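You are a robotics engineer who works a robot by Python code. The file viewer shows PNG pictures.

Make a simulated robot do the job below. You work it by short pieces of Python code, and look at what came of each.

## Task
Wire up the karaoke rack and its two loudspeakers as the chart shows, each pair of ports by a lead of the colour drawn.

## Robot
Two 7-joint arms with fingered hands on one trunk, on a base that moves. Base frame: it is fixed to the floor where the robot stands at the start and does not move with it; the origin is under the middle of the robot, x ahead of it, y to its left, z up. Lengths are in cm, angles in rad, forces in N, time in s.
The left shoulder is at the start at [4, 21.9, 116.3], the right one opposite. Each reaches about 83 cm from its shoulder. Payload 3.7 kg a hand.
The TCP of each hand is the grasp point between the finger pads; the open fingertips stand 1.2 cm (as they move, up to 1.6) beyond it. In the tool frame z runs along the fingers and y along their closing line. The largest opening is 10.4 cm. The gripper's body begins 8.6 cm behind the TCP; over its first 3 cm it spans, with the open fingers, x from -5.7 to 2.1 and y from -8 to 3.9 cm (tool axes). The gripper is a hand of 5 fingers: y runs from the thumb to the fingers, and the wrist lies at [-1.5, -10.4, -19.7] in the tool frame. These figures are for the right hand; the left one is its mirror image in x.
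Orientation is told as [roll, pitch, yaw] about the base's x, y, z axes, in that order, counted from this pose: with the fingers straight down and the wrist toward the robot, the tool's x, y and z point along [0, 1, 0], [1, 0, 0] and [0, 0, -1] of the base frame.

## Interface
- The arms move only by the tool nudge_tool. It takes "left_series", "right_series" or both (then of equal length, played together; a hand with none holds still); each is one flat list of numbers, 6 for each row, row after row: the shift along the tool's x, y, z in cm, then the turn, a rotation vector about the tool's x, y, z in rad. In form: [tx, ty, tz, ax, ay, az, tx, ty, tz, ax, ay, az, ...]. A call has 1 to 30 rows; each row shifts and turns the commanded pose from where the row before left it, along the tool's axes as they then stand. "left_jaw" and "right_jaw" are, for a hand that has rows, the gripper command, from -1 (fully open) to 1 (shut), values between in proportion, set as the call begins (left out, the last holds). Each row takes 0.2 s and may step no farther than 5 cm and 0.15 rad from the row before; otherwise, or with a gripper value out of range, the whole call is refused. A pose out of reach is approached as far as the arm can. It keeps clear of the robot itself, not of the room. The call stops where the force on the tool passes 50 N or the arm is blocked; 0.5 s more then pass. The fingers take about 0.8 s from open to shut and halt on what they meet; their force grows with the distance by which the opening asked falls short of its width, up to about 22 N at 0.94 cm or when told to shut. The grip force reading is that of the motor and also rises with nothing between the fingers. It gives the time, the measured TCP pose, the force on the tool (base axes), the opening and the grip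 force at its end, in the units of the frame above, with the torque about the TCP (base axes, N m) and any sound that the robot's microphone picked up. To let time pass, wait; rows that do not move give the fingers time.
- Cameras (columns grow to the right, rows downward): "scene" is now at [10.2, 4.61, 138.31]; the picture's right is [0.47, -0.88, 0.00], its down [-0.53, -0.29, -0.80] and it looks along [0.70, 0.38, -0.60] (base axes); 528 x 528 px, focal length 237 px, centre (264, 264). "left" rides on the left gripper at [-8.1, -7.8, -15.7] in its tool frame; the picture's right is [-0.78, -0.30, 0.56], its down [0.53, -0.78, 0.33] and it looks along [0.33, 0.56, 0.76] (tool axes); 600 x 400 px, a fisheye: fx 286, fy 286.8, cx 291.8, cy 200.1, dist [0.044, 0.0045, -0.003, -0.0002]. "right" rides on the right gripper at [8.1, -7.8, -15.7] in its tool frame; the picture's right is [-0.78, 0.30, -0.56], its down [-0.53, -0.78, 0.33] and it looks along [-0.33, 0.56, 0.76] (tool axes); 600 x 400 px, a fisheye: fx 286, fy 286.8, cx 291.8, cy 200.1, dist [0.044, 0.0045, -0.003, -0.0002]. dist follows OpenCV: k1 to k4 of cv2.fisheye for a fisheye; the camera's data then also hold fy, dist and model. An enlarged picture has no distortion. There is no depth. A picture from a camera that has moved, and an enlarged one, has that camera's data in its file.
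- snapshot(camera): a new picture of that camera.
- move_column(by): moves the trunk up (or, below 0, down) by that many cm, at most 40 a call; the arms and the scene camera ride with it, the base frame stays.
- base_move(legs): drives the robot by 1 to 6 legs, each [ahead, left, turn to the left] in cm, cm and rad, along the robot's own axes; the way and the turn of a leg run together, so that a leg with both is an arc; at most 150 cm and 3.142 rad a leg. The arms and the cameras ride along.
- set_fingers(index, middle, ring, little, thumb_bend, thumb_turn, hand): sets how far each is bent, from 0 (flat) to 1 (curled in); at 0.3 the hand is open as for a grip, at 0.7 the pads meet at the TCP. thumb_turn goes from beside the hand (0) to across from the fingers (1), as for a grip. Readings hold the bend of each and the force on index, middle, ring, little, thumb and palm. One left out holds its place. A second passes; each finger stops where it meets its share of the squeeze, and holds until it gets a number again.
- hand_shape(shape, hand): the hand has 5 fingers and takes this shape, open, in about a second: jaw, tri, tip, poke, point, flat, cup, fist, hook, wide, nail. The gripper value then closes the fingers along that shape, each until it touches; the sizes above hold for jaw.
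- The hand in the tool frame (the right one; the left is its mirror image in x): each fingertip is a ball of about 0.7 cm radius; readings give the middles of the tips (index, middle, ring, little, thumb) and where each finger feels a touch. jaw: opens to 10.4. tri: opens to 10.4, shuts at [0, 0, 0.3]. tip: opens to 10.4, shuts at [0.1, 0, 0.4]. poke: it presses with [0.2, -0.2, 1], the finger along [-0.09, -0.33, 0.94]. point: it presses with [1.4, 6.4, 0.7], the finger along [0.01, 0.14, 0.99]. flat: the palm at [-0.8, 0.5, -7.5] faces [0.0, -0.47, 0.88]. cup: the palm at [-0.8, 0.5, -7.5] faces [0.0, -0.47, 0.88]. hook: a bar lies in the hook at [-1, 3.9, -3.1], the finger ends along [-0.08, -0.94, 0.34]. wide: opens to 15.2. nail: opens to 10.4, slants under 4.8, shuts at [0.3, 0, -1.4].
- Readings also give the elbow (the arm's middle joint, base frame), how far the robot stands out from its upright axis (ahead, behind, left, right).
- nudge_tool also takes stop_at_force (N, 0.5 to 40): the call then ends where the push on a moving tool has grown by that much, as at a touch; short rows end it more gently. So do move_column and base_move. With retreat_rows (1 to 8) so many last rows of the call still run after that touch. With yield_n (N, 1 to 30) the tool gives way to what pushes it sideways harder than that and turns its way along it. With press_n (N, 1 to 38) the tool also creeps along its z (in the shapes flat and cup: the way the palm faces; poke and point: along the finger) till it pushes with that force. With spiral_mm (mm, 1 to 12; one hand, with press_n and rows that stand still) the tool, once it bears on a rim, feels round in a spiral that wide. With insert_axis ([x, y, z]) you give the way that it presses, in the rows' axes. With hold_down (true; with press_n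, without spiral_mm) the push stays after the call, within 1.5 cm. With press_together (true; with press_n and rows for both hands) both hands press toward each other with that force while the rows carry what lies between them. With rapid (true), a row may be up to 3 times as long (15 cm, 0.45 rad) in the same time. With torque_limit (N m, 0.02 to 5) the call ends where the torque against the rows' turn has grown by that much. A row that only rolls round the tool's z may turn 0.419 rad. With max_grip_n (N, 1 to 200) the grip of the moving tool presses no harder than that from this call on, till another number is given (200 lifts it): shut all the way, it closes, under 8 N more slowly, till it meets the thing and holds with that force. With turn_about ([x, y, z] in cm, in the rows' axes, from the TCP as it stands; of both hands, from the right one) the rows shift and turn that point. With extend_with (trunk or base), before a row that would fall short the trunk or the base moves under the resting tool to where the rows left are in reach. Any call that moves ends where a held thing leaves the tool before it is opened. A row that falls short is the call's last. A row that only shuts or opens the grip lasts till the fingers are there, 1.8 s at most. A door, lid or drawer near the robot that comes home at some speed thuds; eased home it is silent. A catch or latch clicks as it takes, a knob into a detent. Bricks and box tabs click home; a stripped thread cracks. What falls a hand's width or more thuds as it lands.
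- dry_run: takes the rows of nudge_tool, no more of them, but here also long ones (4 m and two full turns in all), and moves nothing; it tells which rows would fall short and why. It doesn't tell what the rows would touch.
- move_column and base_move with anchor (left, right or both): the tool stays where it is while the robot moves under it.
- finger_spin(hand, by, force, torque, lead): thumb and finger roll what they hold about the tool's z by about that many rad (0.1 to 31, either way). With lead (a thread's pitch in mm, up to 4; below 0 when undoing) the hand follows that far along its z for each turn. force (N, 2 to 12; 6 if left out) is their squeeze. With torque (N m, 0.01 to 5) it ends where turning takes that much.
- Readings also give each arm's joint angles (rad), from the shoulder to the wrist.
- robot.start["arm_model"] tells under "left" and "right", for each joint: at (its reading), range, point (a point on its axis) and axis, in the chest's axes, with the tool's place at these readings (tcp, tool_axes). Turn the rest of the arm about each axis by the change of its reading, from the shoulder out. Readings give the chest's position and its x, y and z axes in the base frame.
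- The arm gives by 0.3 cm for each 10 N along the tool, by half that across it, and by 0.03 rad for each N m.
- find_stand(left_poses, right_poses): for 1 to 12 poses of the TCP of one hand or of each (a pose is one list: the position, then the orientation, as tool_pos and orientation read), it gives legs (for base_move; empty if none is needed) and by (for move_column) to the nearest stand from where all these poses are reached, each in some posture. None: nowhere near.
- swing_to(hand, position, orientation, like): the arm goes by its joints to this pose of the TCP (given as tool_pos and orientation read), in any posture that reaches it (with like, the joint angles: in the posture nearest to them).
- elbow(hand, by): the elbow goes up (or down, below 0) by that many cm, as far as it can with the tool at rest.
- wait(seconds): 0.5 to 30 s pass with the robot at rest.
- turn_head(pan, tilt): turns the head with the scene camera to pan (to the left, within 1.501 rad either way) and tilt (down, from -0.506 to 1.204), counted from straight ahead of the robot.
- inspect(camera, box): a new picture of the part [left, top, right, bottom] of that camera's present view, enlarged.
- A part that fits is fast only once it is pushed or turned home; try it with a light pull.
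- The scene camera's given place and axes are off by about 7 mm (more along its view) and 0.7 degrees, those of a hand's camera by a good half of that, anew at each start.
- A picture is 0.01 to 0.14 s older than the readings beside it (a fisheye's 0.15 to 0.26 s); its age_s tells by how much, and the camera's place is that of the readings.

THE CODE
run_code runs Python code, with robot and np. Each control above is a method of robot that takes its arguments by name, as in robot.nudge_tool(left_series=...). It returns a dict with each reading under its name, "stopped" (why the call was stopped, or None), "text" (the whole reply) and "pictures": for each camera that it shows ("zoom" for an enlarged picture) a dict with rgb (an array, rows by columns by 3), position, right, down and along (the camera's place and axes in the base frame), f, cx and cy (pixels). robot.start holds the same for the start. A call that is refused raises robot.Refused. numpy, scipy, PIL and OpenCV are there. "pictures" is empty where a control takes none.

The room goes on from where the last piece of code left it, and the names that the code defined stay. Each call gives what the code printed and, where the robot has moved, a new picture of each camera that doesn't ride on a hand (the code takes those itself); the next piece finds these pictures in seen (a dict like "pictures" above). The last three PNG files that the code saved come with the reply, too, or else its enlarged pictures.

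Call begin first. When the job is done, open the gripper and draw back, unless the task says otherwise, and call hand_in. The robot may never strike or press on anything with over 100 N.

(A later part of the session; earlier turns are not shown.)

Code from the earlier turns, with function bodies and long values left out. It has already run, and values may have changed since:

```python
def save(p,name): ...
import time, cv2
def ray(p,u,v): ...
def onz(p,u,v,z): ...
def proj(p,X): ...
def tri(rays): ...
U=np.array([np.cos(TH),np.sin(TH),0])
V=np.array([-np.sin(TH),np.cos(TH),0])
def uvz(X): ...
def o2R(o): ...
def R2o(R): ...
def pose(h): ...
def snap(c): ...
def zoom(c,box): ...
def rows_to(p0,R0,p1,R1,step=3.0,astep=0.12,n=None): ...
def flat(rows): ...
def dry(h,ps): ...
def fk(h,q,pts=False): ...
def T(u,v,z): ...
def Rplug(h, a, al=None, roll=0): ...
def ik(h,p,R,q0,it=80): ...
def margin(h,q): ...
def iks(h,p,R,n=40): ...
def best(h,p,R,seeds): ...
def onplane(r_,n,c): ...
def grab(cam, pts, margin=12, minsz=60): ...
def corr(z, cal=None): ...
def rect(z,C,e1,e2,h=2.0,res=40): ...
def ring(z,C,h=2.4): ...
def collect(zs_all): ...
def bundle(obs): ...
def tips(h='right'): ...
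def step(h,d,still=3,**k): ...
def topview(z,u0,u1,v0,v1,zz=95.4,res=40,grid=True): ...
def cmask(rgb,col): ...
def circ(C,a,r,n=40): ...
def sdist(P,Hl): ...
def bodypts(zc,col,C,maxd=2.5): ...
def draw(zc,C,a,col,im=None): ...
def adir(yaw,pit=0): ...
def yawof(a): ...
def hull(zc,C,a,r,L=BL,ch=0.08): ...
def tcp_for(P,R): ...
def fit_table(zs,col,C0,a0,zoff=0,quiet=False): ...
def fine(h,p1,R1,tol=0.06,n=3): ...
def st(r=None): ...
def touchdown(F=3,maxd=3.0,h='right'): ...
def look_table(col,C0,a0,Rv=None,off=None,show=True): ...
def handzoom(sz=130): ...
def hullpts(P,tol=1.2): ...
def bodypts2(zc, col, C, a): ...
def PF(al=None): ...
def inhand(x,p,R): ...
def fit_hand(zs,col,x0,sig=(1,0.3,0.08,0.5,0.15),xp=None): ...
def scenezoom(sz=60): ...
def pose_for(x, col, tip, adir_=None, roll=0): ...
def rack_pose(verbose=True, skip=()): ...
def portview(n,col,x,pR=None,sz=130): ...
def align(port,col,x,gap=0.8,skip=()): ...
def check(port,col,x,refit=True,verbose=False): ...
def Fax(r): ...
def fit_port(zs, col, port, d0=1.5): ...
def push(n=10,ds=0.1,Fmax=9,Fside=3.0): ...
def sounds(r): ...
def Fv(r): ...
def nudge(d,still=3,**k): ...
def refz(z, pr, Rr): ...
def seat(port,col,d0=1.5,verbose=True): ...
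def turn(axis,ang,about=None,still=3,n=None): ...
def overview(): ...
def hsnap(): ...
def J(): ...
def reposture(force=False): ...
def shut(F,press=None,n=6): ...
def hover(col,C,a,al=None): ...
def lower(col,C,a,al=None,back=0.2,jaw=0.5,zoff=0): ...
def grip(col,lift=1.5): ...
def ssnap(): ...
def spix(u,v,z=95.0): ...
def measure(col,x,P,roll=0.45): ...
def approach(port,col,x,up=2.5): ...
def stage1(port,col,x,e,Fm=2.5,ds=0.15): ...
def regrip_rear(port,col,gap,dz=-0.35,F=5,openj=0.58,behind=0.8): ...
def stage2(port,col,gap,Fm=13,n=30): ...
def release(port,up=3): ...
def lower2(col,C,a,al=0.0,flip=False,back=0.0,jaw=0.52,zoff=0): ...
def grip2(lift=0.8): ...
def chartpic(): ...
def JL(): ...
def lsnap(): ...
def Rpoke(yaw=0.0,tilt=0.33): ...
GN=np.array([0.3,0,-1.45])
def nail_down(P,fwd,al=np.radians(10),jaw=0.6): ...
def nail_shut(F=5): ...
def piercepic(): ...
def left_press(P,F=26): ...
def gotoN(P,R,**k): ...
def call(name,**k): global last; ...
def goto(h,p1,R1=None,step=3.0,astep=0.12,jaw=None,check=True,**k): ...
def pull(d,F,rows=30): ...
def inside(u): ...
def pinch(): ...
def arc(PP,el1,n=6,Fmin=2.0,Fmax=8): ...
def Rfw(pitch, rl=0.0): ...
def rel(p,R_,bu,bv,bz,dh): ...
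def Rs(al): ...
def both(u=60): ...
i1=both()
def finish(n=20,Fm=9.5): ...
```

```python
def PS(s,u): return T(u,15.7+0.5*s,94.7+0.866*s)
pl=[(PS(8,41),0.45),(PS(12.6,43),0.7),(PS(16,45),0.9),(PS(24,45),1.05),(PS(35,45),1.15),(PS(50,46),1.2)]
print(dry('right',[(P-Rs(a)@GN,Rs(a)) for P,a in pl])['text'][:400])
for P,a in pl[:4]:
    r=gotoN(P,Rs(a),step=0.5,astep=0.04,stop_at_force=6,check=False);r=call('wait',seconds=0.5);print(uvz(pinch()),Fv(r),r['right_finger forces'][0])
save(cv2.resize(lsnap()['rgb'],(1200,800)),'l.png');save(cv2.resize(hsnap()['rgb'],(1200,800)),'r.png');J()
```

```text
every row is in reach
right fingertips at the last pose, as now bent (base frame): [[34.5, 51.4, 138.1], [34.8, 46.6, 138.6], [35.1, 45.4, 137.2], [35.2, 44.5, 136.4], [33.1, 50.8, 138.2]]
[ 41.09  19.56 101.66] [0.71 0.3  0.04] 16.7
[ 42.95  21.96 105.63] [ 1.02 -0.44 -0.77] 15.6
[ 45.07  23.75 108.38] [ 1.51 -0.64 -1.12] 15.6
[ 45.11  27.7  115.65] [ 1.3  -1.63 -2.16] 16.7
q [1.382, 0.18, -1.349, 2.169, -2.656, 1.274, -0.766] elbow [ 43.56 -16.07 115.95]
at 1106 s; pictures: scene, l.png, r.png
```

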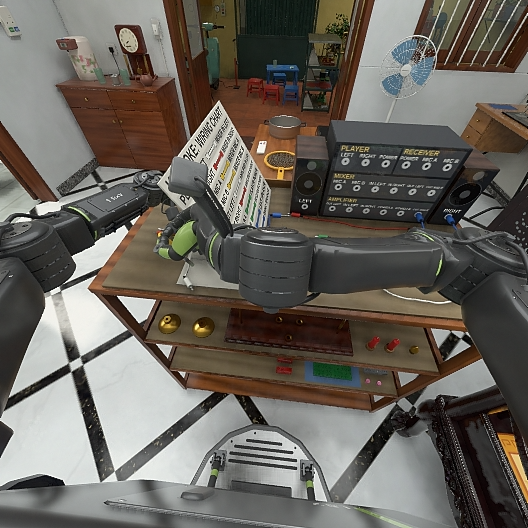

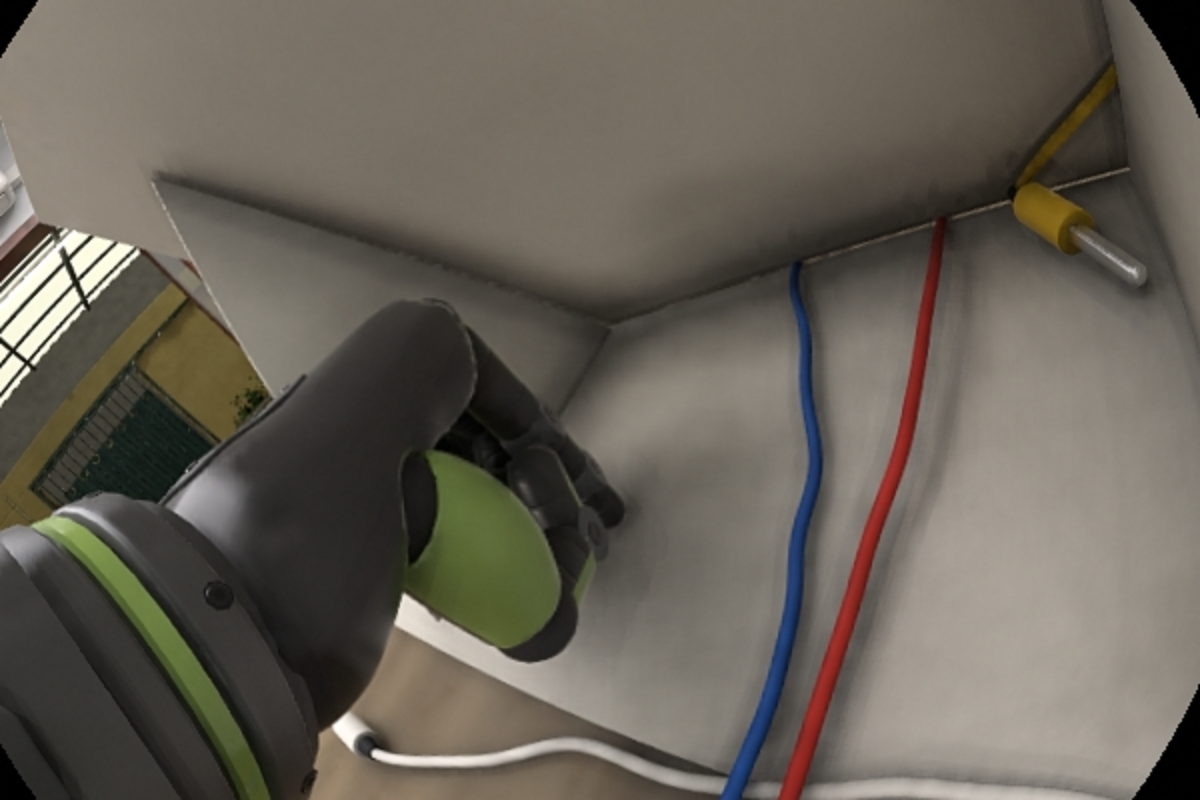

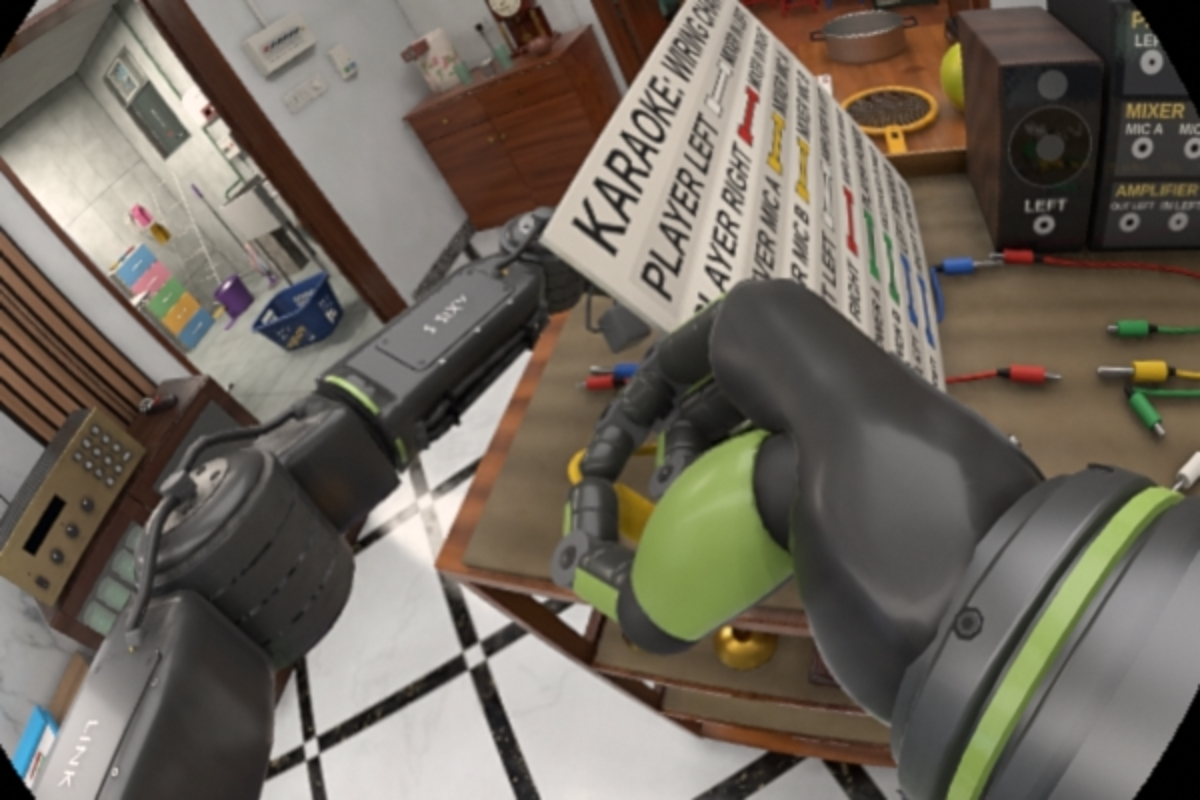

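```python
ims=[]
for P,a in [(PS(30,45.5),1.05),(PS(35,46),1.05)]:
    r=gotoN(P,Rs(a),step=0.5,astep=0.04,stop_at_force=5,check=False);r=call('wait',seconds=0.5);print(uvz(pinch()),Fv(r),r['right_finger forces'][0]);ims.append(lsnap()['rgb'])
    if np.linalg.norm(Fv(r))>6: break
save(np.hstack(ims),'l.png');save(cv2.resize(hsnap()['rgb'],(1200,800)),'r.png');J()
```

```text
[ 45.51  30.61 120.64] [ 1.59 -1.78 -2.88] 16.9
[ 45.92  33.4  124.82] [ 3.1  -3.53 -5.23] 17.5
q [1.588, -0.024, -1.206, 1.908, -2.436, 1.309, -0.84] elbow [ 44.05  -9.49 122.64]
at 1112 s; pictures: scene, l.png, r.png
```

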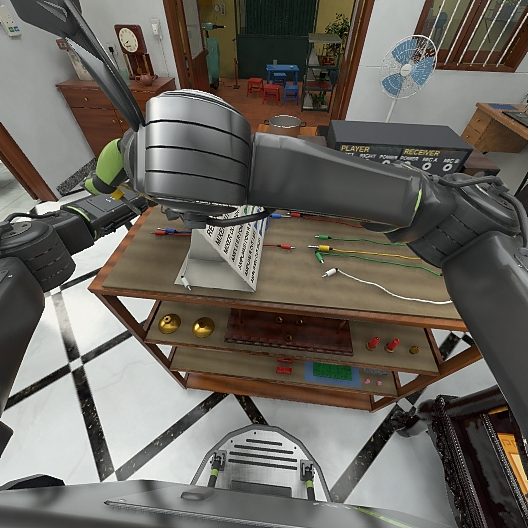

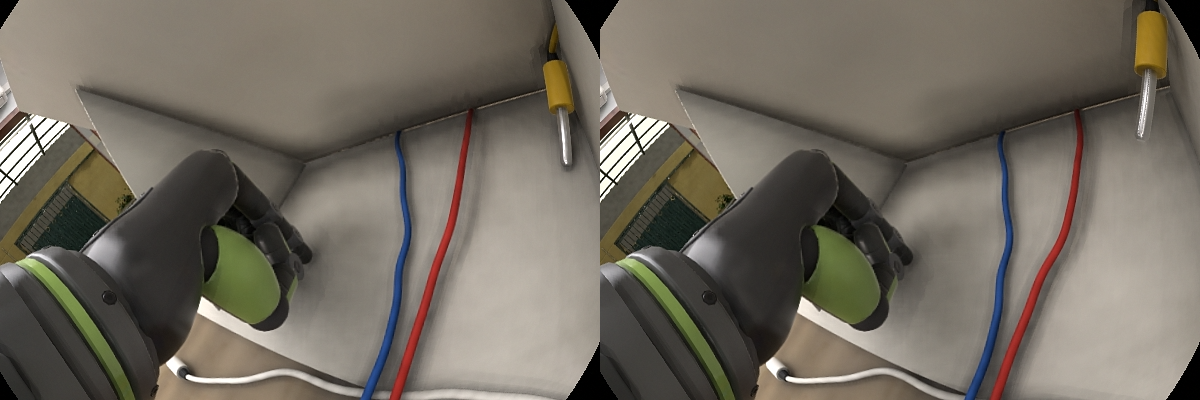

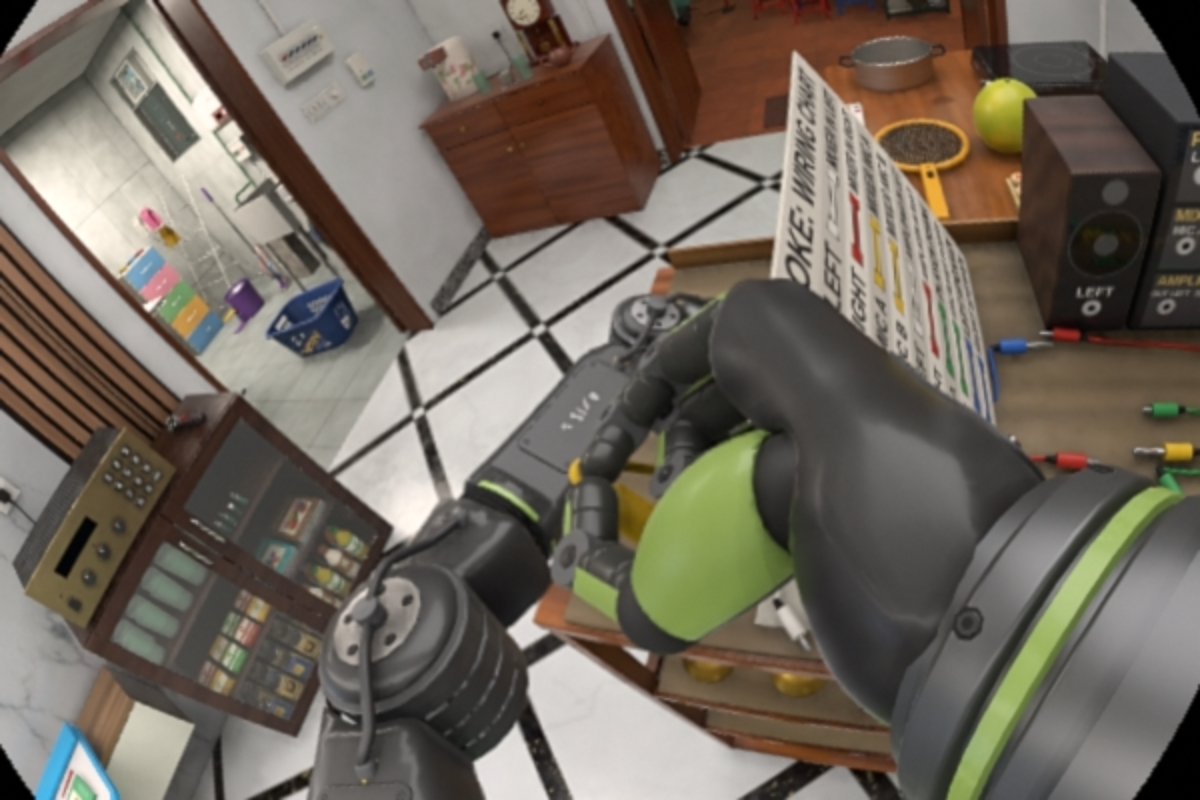

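```python
def PS(s,u): return T(u,16.3+0.5*s,94.5+0.866*s)
for P,a in [(PS(36.3,50),1.05),(PS(37.5,52),1.05),(PS(39,53.5),1.05),(PS(41,55),1.05)]:
    r=gotoN(P,Rs(a),step=0.5,astep=0.04,stop_at_force=5,check=False);r=call('wait',seconds=0.5);print(uvz(pinch()),Fv(r),r['right_finger forces'][0])
    if np.linalg.norm(Fv(r))>7.5: break
save(cv2.resize(lsnap()['rgb'],(1200,800)),'l.png');save(cv2.resize(hsnap()['rgb'],(1200,800)),'r.png');J()
```

```text
[ 49.75  34.44 126.08] [ 1.84 -3.03 -4.46] 19.3
[ 52.25  35.22 126.94] [ 1.48 -2.53 -3.6 ] 18.8
[ 53.62  35.57 128.17] [ 0.98 -2.92 -4.57] 15.9
[ 54.85  36.87 130.19] [ 0.5  -3.47 -4.94] 15.9
q [1.948, -0.047, -1.454, 1.447, -2.07, 0.862, -0.932] elbow [ 41.69  -8.75 132.83]
at 1122 s; pictures: scene, l.png, r.png
```

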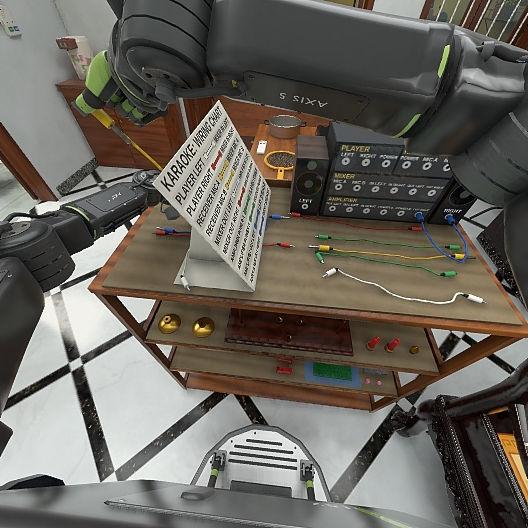

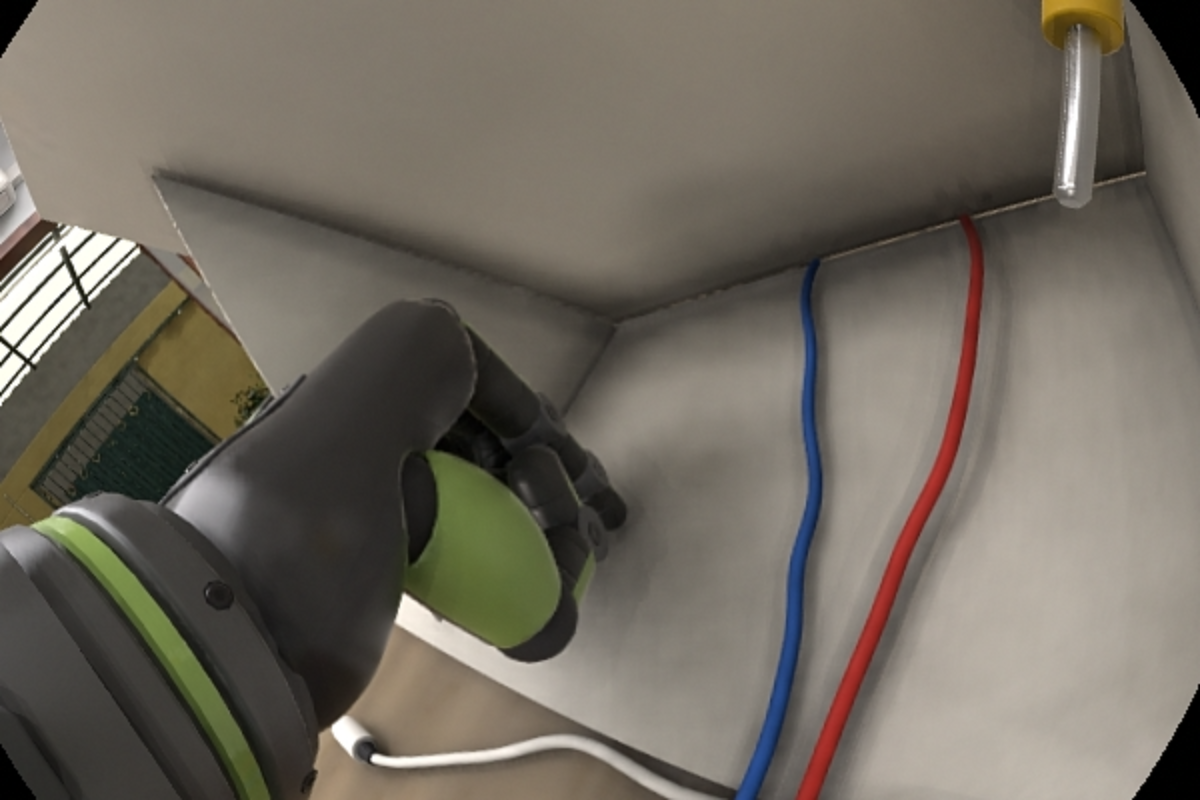

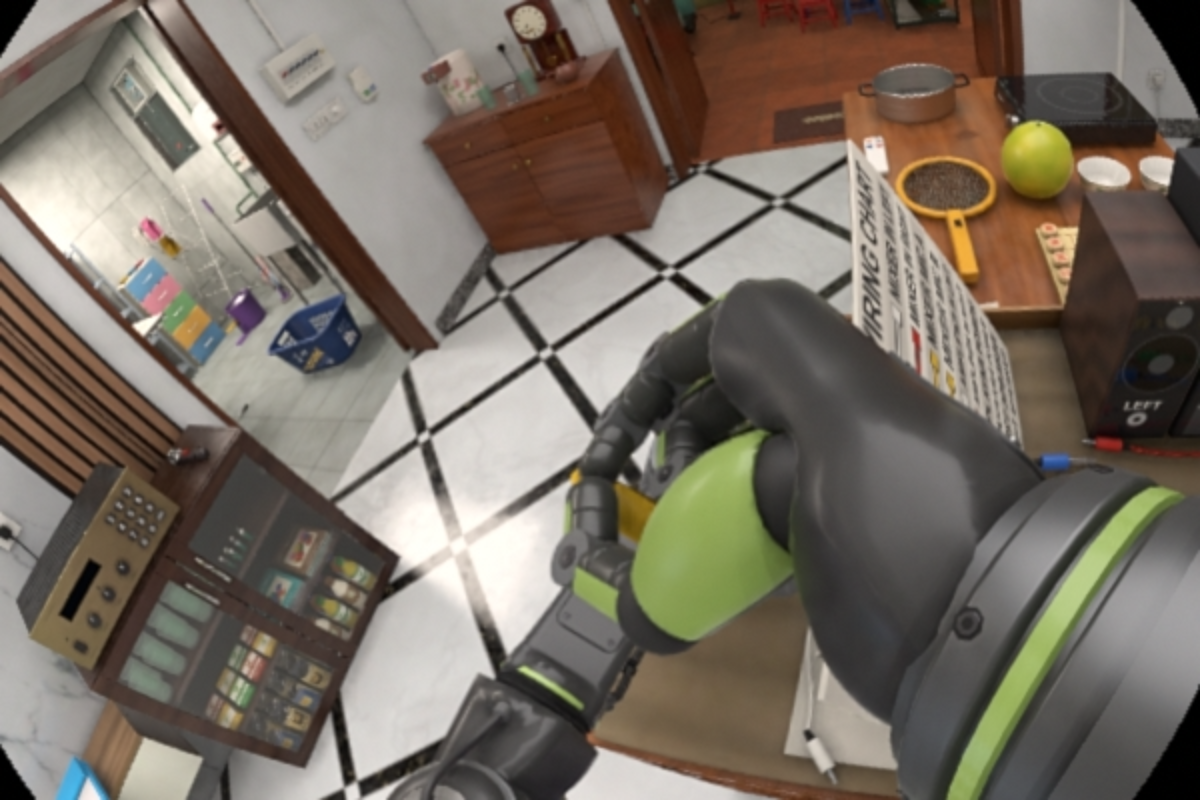

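```python
for s,u in [(42.5,55.5),(44,56),(45.5,56),(47,56.5),(48.5,57),(50,57),(51.5,57),(53,57)]:
    r=gotoN(PS(s,u)+0.4*V,Rs(1.05),step=0.2,astep=0.04,stop_at_force=5,check=False);r=call('wait',seconds=0.5);print(uvz(pinch()),Fv(r),r['right_finger forces'][0])
    if np.linalg.norm(Fv(r))>8 or np.linalg.norm(Fv(r))<1: break
save(cv2.resize(lsnap()['rgb'],(1200,800)),'l.png');save(grab('scene',[T(50,40,130),T(55,15,94),T(55,35,94)]),'a.png');J()
```

```text
[ 55.46  38.08 131.2 ] [ 0.43 -3.74 -4.87] 14.3
[ 55.87  38.65 132.7 ] [ 0.23 -2.38 -3.41] 14.3
[ 56.22  39.4  134.11] [ 0.4  -2.01 -3.05] 15.0
[ 56.37  40.22 134.97] [ 0.49 -1.89 -2.84] 15.7
[ 56.86  40.94 136.53] [ 0.34 -1.63 -2.69] 16.6
[ 57.2   41.87 137.97] [ 0.29  0.09 -0.23] 18.0
q [2.145, -0.269, -1.508, 0.948, -1.646, 0.777, -1.269] elbow [ 37.75  -2.05 137.75]
at 1140 s; pictures: scene, l.png, a.png
```

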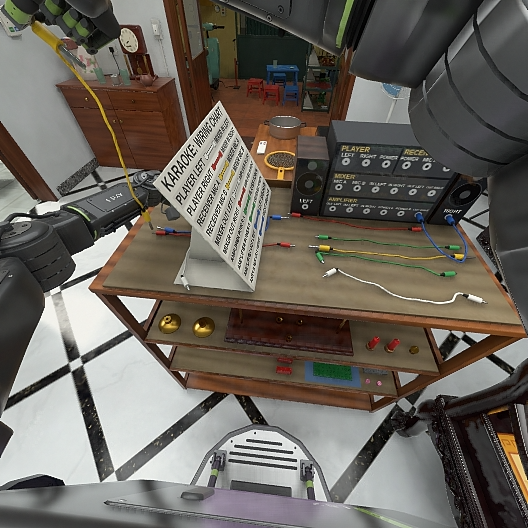

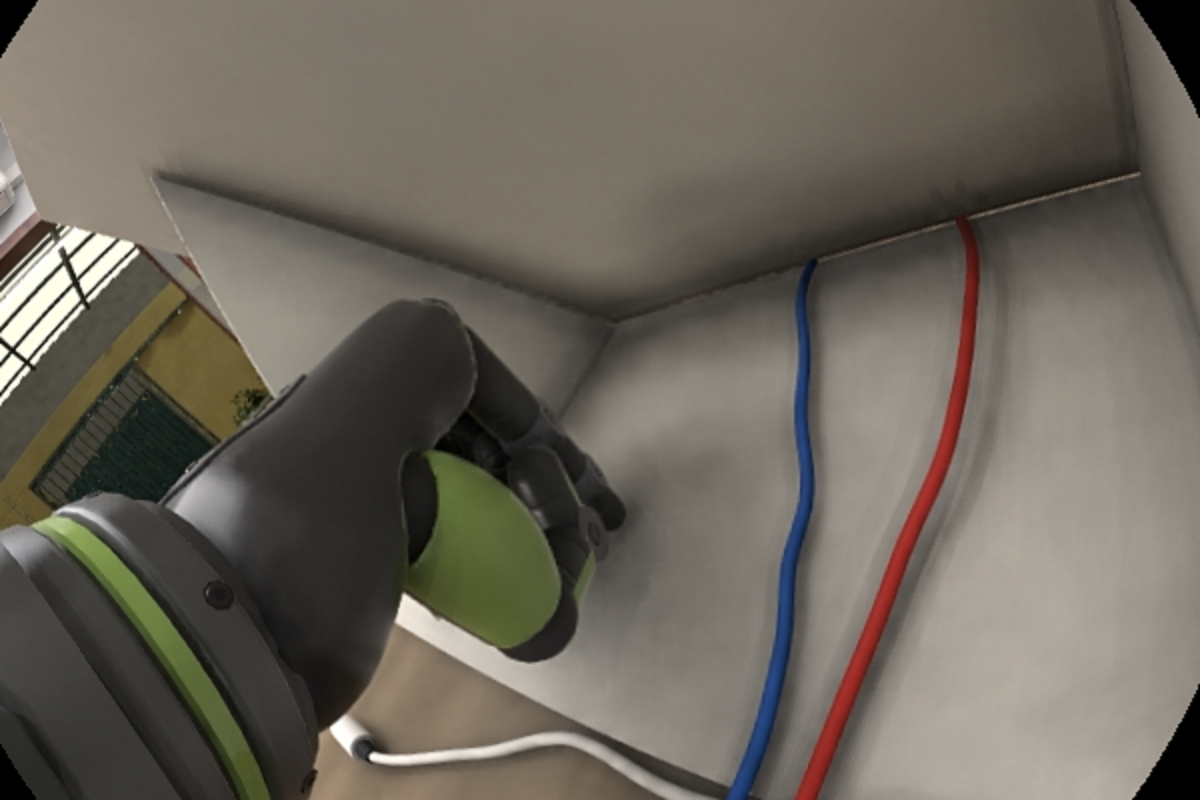

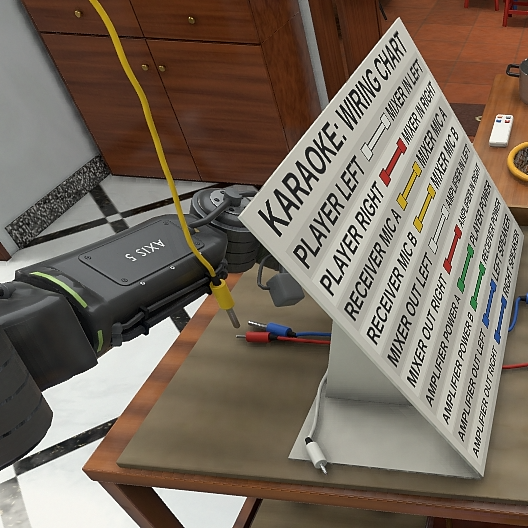

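```python
r=shut(12,n=2)
pl=[(T(55,37,138),1.05),(T(45,33,138),1.05),(T(46,18,138),1.0),(T(50,6,138),0.9),(T(57,0,138),0.9)]
d=dry('right',[(P-Rs(a)@GN,Rs(a)) for P,a in pl]);print(d['text'][:500])
if d['text'].startswith('every'):
    for P,a in pl:
        r=gotoN(P,Rs(a),step=0.8,astep=0.04);print(uvz(pinch()),Fv(r),r['right_finger forces'][0])
    call('wait',seconds=2)
J()
save(topview(grab('scene',[T(48,16,94.4),T(48,-45,94.4),T(85,16,94.4),T(85,-45,94.4)],margin=3),46,84,-46,18,zz=94.8,res=18),'a.png')
```

```text
every row is in reach
right fingertips at the last pose, as now bent (base frame): [[55.5, 14.8, 137.6], [55.8, 10.4, 139.5], [56.2, 8.8, 138.6], [56.3, 7.7, 138.0], [54.3, 14.2, 137.7]]
[ 55.12  36.91 137.78] [-1.04 -0.04 -1.5 ] 16.6
[ 44.95  32.93 137.96] [ 0.1  -0.03 -0.8 ] 16.8
[ 45.95  17.94 138.03] [-0.08 -0.29 -0.7 ] 17.0
[ 50.11   6.09 138.07] [-0.21  0.37 -0.7 ] 17.1
[ 57.03  -0.13 137.92] [-0.4   0.83 -0.8 ] 17.3
q [2.112, 0.871, -1.403, 1.688, -1.274, 1.044, -1.848] elbow [ 30.97 -35.17 132.59]
at 1160 s; pictures: scene, a.png
```

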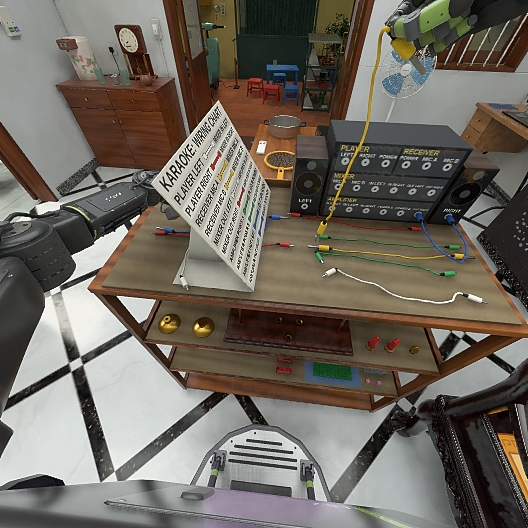

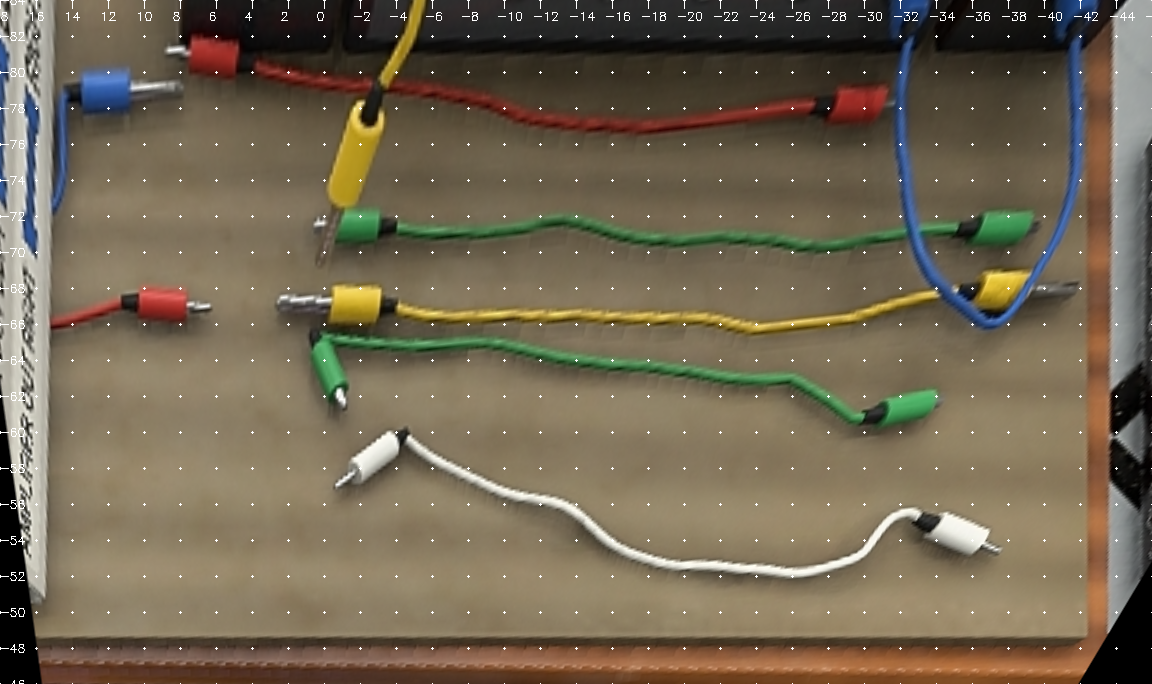

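```python
pl=[(T(66,1,135),0.8),(T(74,1,131),0.7)]
d=dry('right',[(P-Rs(a)@GN,Rs(a)) for P,a in pl]);print(d['text'][:500])
if d['text'].startswith('every'):
    for P,a in pl:
        r=gotoN(P,Rs(a),step=0.5,astep=0.04);print(uvz(pinch()),Fv(r),r['right_finger forces'][0])
    call('wait',seconds=3)
J()
def tv(u0=46,u1=84,v0=-46,v1=18,res=18,zz=94.8): return topview(grab('scene',[T(u0,v1,94.4),T(u0,v0,94.4),T(u1,v1,94.4),T(u1,v0,94.4)],margin=2),u0,u1,v0,v1,zz=zz,res=res)
save(grab('scene',[T(48,16,94.4),T(48,-25,94.4),T(75,0,125)]),'a.png');save(cv2.resize(hsnap()['rgb'],(1200,800)),'r.png')
```

```text
every row is in reach
right fingertips at the last pose, as now bent (base frame): [[71.3, 20.4, 131.0], [71.5, 16.4, 133.7], [71.9, 14.6, 133.1], [72.1, 13.5, 132.8], [70.1, 19.8, 131.1]]
[ 65.73   1.05 135.14] [-0.28  0.49 -0.7 ] 17.4
[ 73.76   1.14 130.94] [ 0.32  0.02 -0.7 ] 17.3
q [1.941, 0.469, -1.464, 0.997, -1.311, 1.072, -2.328] elbow [ 39.56 -24.66 132.08]
at 1177 s; pictures: scene, a.png, r.png
```

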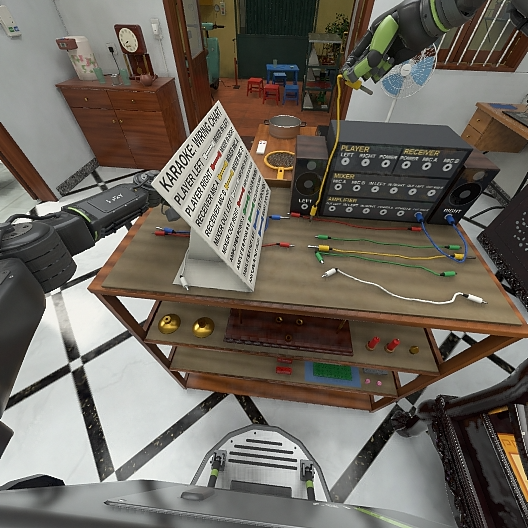

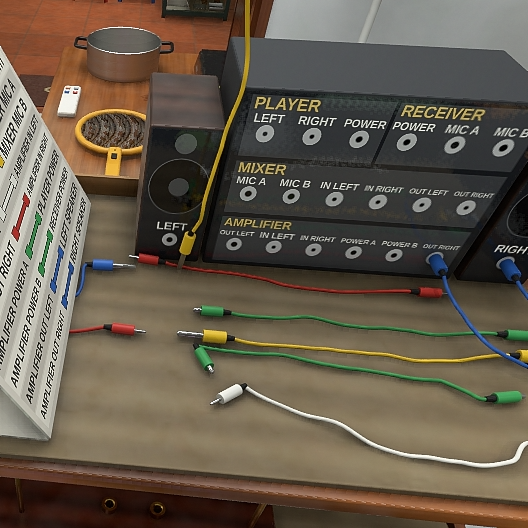

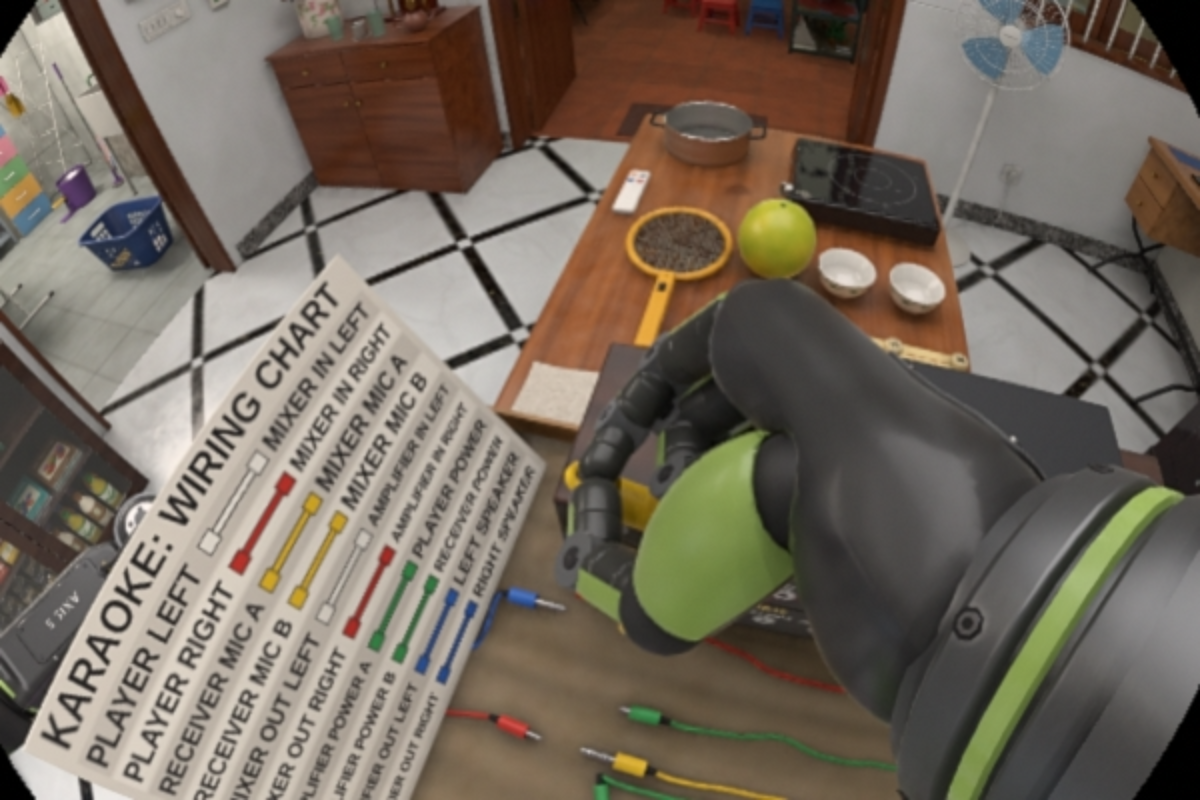

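```python
pl=[(T(73,1.5,128.5),0.7),(T(67,2.5,123.5),0.7),(T(61.5,4,117.5),0.65),(T(56,5.5,112),0.6),(T(52.5,3,107),0.5)]
d=dry('right',[(P-Rs(a)@GN,Rs(a)) for P,a in pl]);print(d['text'][:100])
if d['text'].startswith('every'):
    for P,a in pl:
        r=gotoN(P,Rs(a),step=0.5,astep=0.04);print(uvz(pinch()),Fv(r),r['right_finger forces'][0])
    call('wait',seconds=1)
J()
save(tv(),'a.png');save(cv2.resize(hsnap()['rgb'],(1200,800)),'r.png')
```

```text
every row is in reach
right fingertips at the last pose, as now bent (base frame): [[50.4, 16.6, 106
[ 73.03   1.42 128.53] [-0.34 -0.12 -0.4 ] 17.2
[ 66.95   2.48 123.56] [-0.83 -0.81  0.1 ] 17.3
[ 61.53   3.75 117.48] [ 0.01  0.41 -0.6 ] 17.2
[ 55.77   5.73 112.12] [ 0.24  0.14 -1.  ] 17.4
[ 52.59   2.86 106.89] [ 0.51  0.38 -0.3 ] 17.3
q [1.796, 0.876, -1.805, 2.25, -2.175, 0.934, -1.346] elbow [ 33.89 -35.09 125.78]
at 1195 s; pictures: scene, a.png, r.png
```

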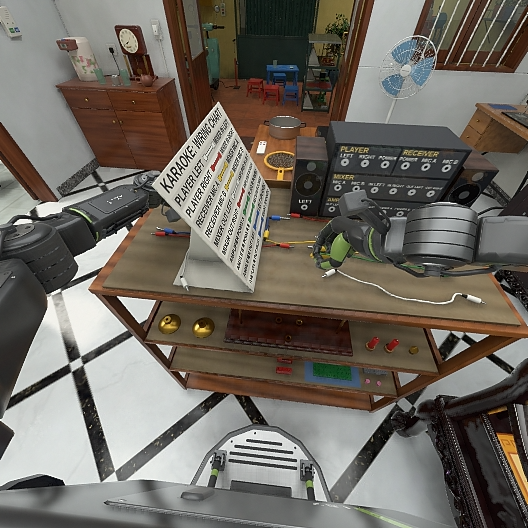

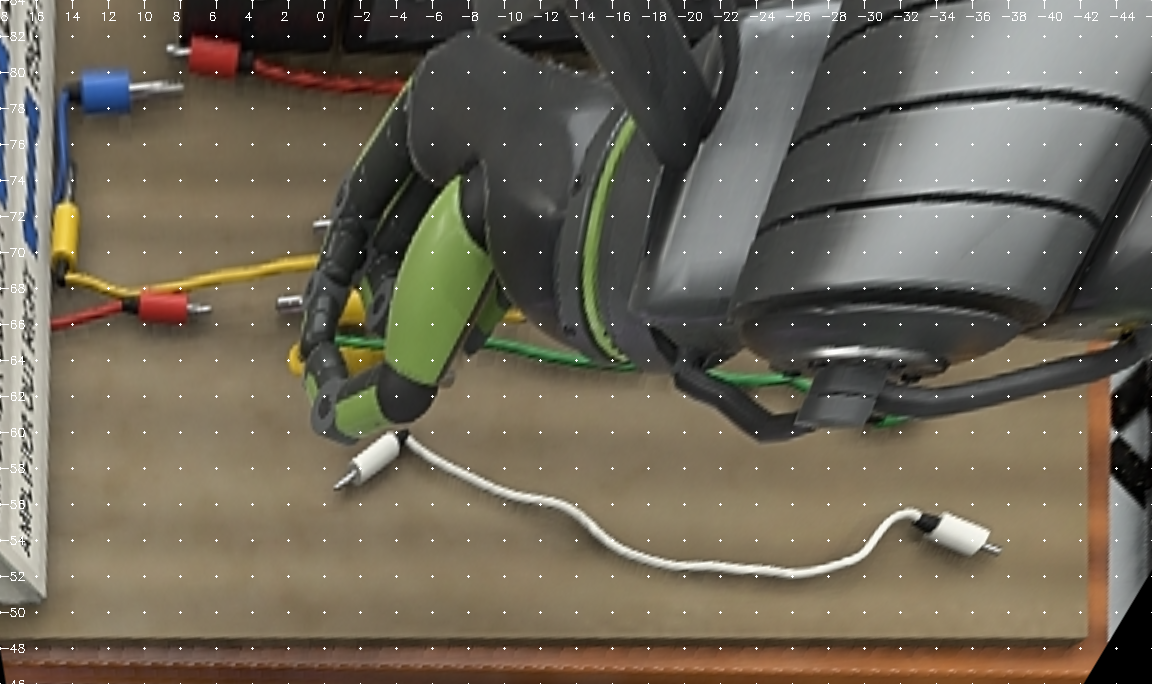

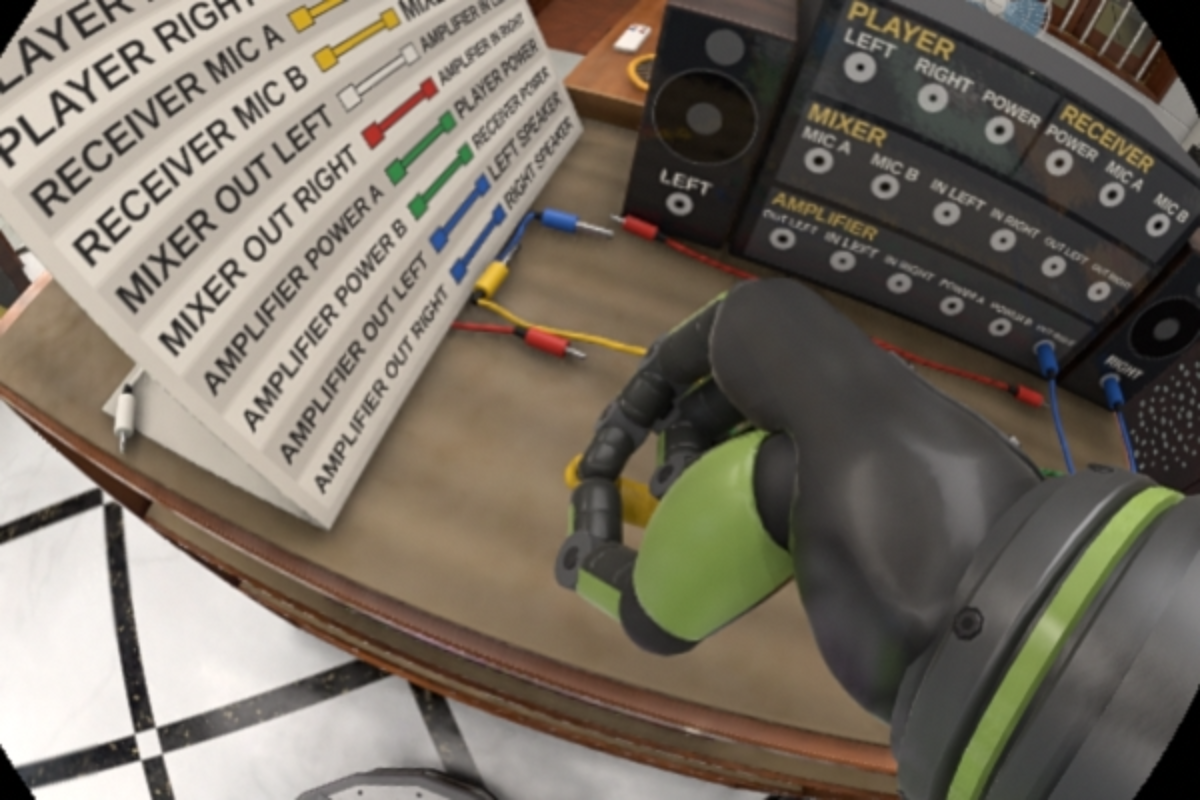

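```python
r=gotoN(T(50.5,-9,102),Rs(0.35),step=0.5,astep=0.04);call('wait',seconds=1)
save(tv(),'a.png');save(cv2.resize(hsnap()['rgb'],(1200,800)),'r.png')
```

```text
at 1203 s; pictures: scene, a.png, r.png
```

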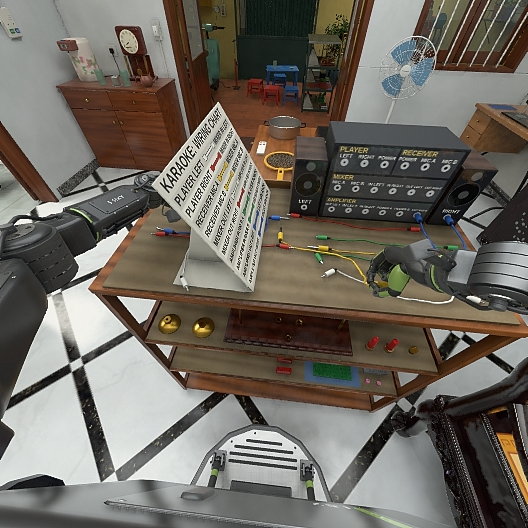

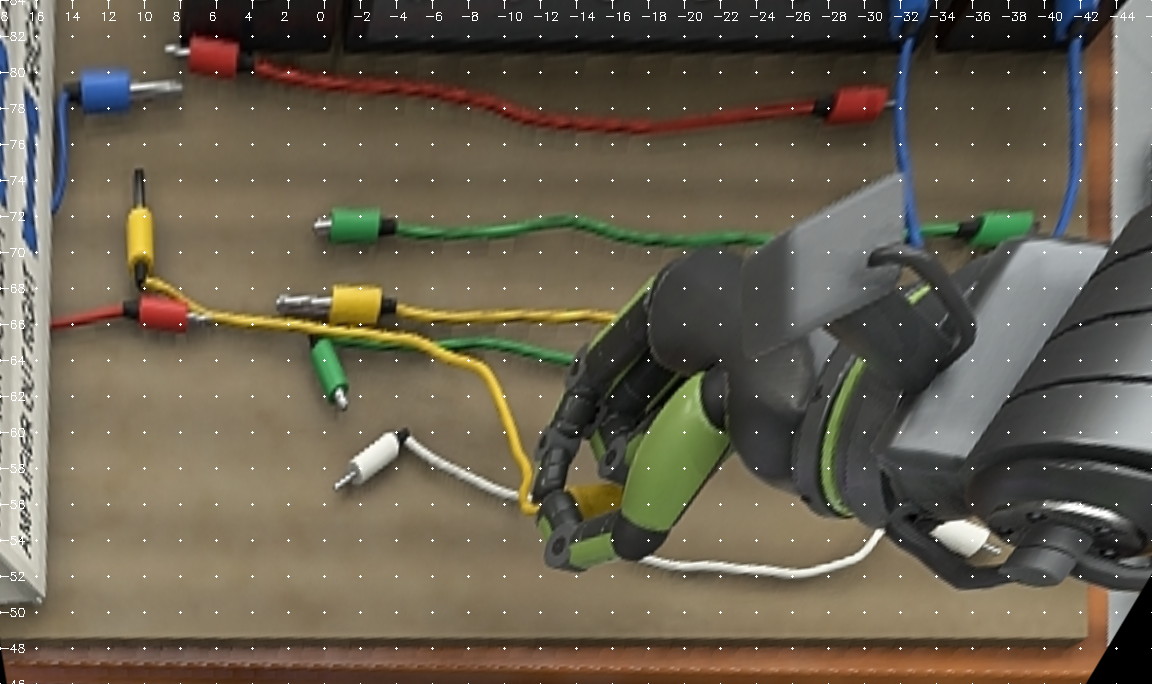

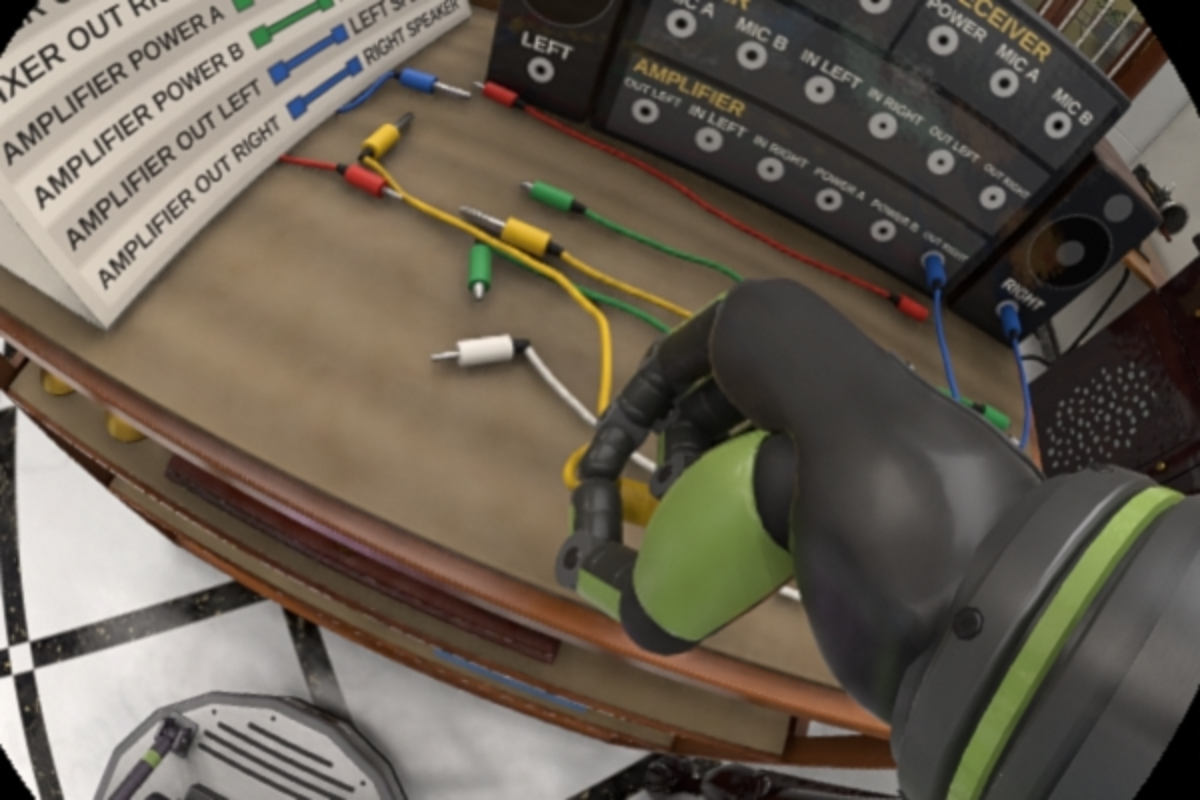

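```python
def Ry(yaw,al): return Rplug('right',adir(yaw),al)
pl=[(T(55,-1,116),Rs(0.6)),(T(64,6,127),Rs(0.7)),(T(70,8,132),Ry(1.3,0.7)),(T(83,10.5,132),Ry(1.0,0.7))]
def run(pl,step=0.6,astep=0.04,**k):
    d=dry('right',[(P-R@GN,R) for P,R in pl])
    if not d['text'].startswith('every'): print(d['text'][:600]);raise RuntimeError('dry')
    for P,R in pl:
        r=gotoN(P,R,step=step,astep=astep,**k);print(uvz(pinch()),Fv(r),r['right_finger forces'][0])
        if r['stopped']: return r
    return r
run(pl);call('wait',seconds=3);J()
save(grab('scene',[T(48,16,94.4),T(48,-15,94.4),T(85,10,125)]),'a.png');save(cv2.resize(hsnap()['rgb'],(1200,800)),'r.png')
```

```text
right hand would fall short: row 4 (row 4: the arm is stretched; short by 1.0 cm and 0.017 rad; no clear posture reaches the last pose from here; it does with the base 10.0 cm ahead and 0.0 to the left; it does with the tool turned by [0.506, -0.157, 0.0] rad about the base axes; with extend_with the robot looks for a place from which the rows are in reach)
right fingertips at the last pose, as now bent (base frame): [[77.9, 31.6, 132.0], [75.9, 28.2, 134.7], [75.3, 26.4, 134.1], [74.8, 25.4, 133.8], [76.6, 31.7, 132.2]]
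Traceback (most recent call last):
  File "code126", line 10, in <module>
    run(pl);call('wait',seconds=3);J()
    ~~~^^^^
  File "code126", line 5, in run
    if not d['text'].startswith('every'): print(d['text'][:600]);raise RuntimeError('dry')
                                                                 ^^^^^^^^^^^^^^^^^^^^^^^^^
RuntimeError: dry
at 1203 s; pictures: scene
```

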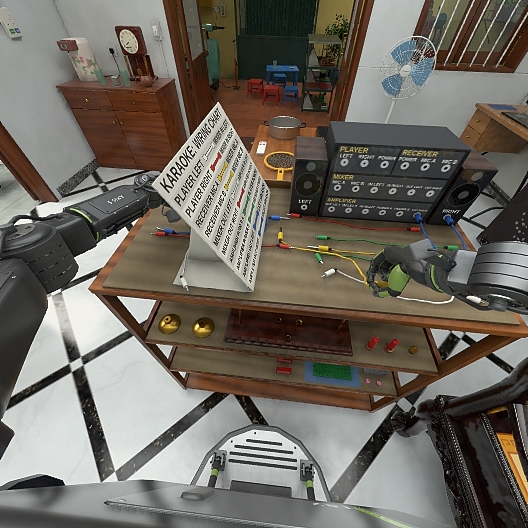

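```python
pl=[(T(55,-1,116),Rs(0.6)),(T(64,6,127),Rs(0.7)),(T(70,8,132),Ry(1.2,0.8)),(T(82,10.5,132),Ry(0.8,0.9))]
run(pl);call('wait',seconds=3);J()
save(grab('scene',[T(48,16,94.4),T(48,-15,94.4),T(85,10,125)]),'a.png');save(cv2.resize(hsnap()['rgb'],(1200,800)),'r.png')
```

```text
[ 54.8   -0.91 116.14] [-0.24  0.27 -0.1 ] 17.8
[ 64.01   6.05 126.56] [ 0.21 -0.37 -0.4 ] 17.8
[ 69.98   8.04 132.24] [-0.29  0.08 -0.3 ] 18.0
[ 82.07  10.44 132.17] [-0.6   0.47 -1.1 ] 18.3
q [2.025, 0.002, -1.775, 0.7, -1.827, 0.984, -1.206] elbow [ 41.08 -10.37 134.97]
at 1228 s; pictures: scene, a.png, r.png
```

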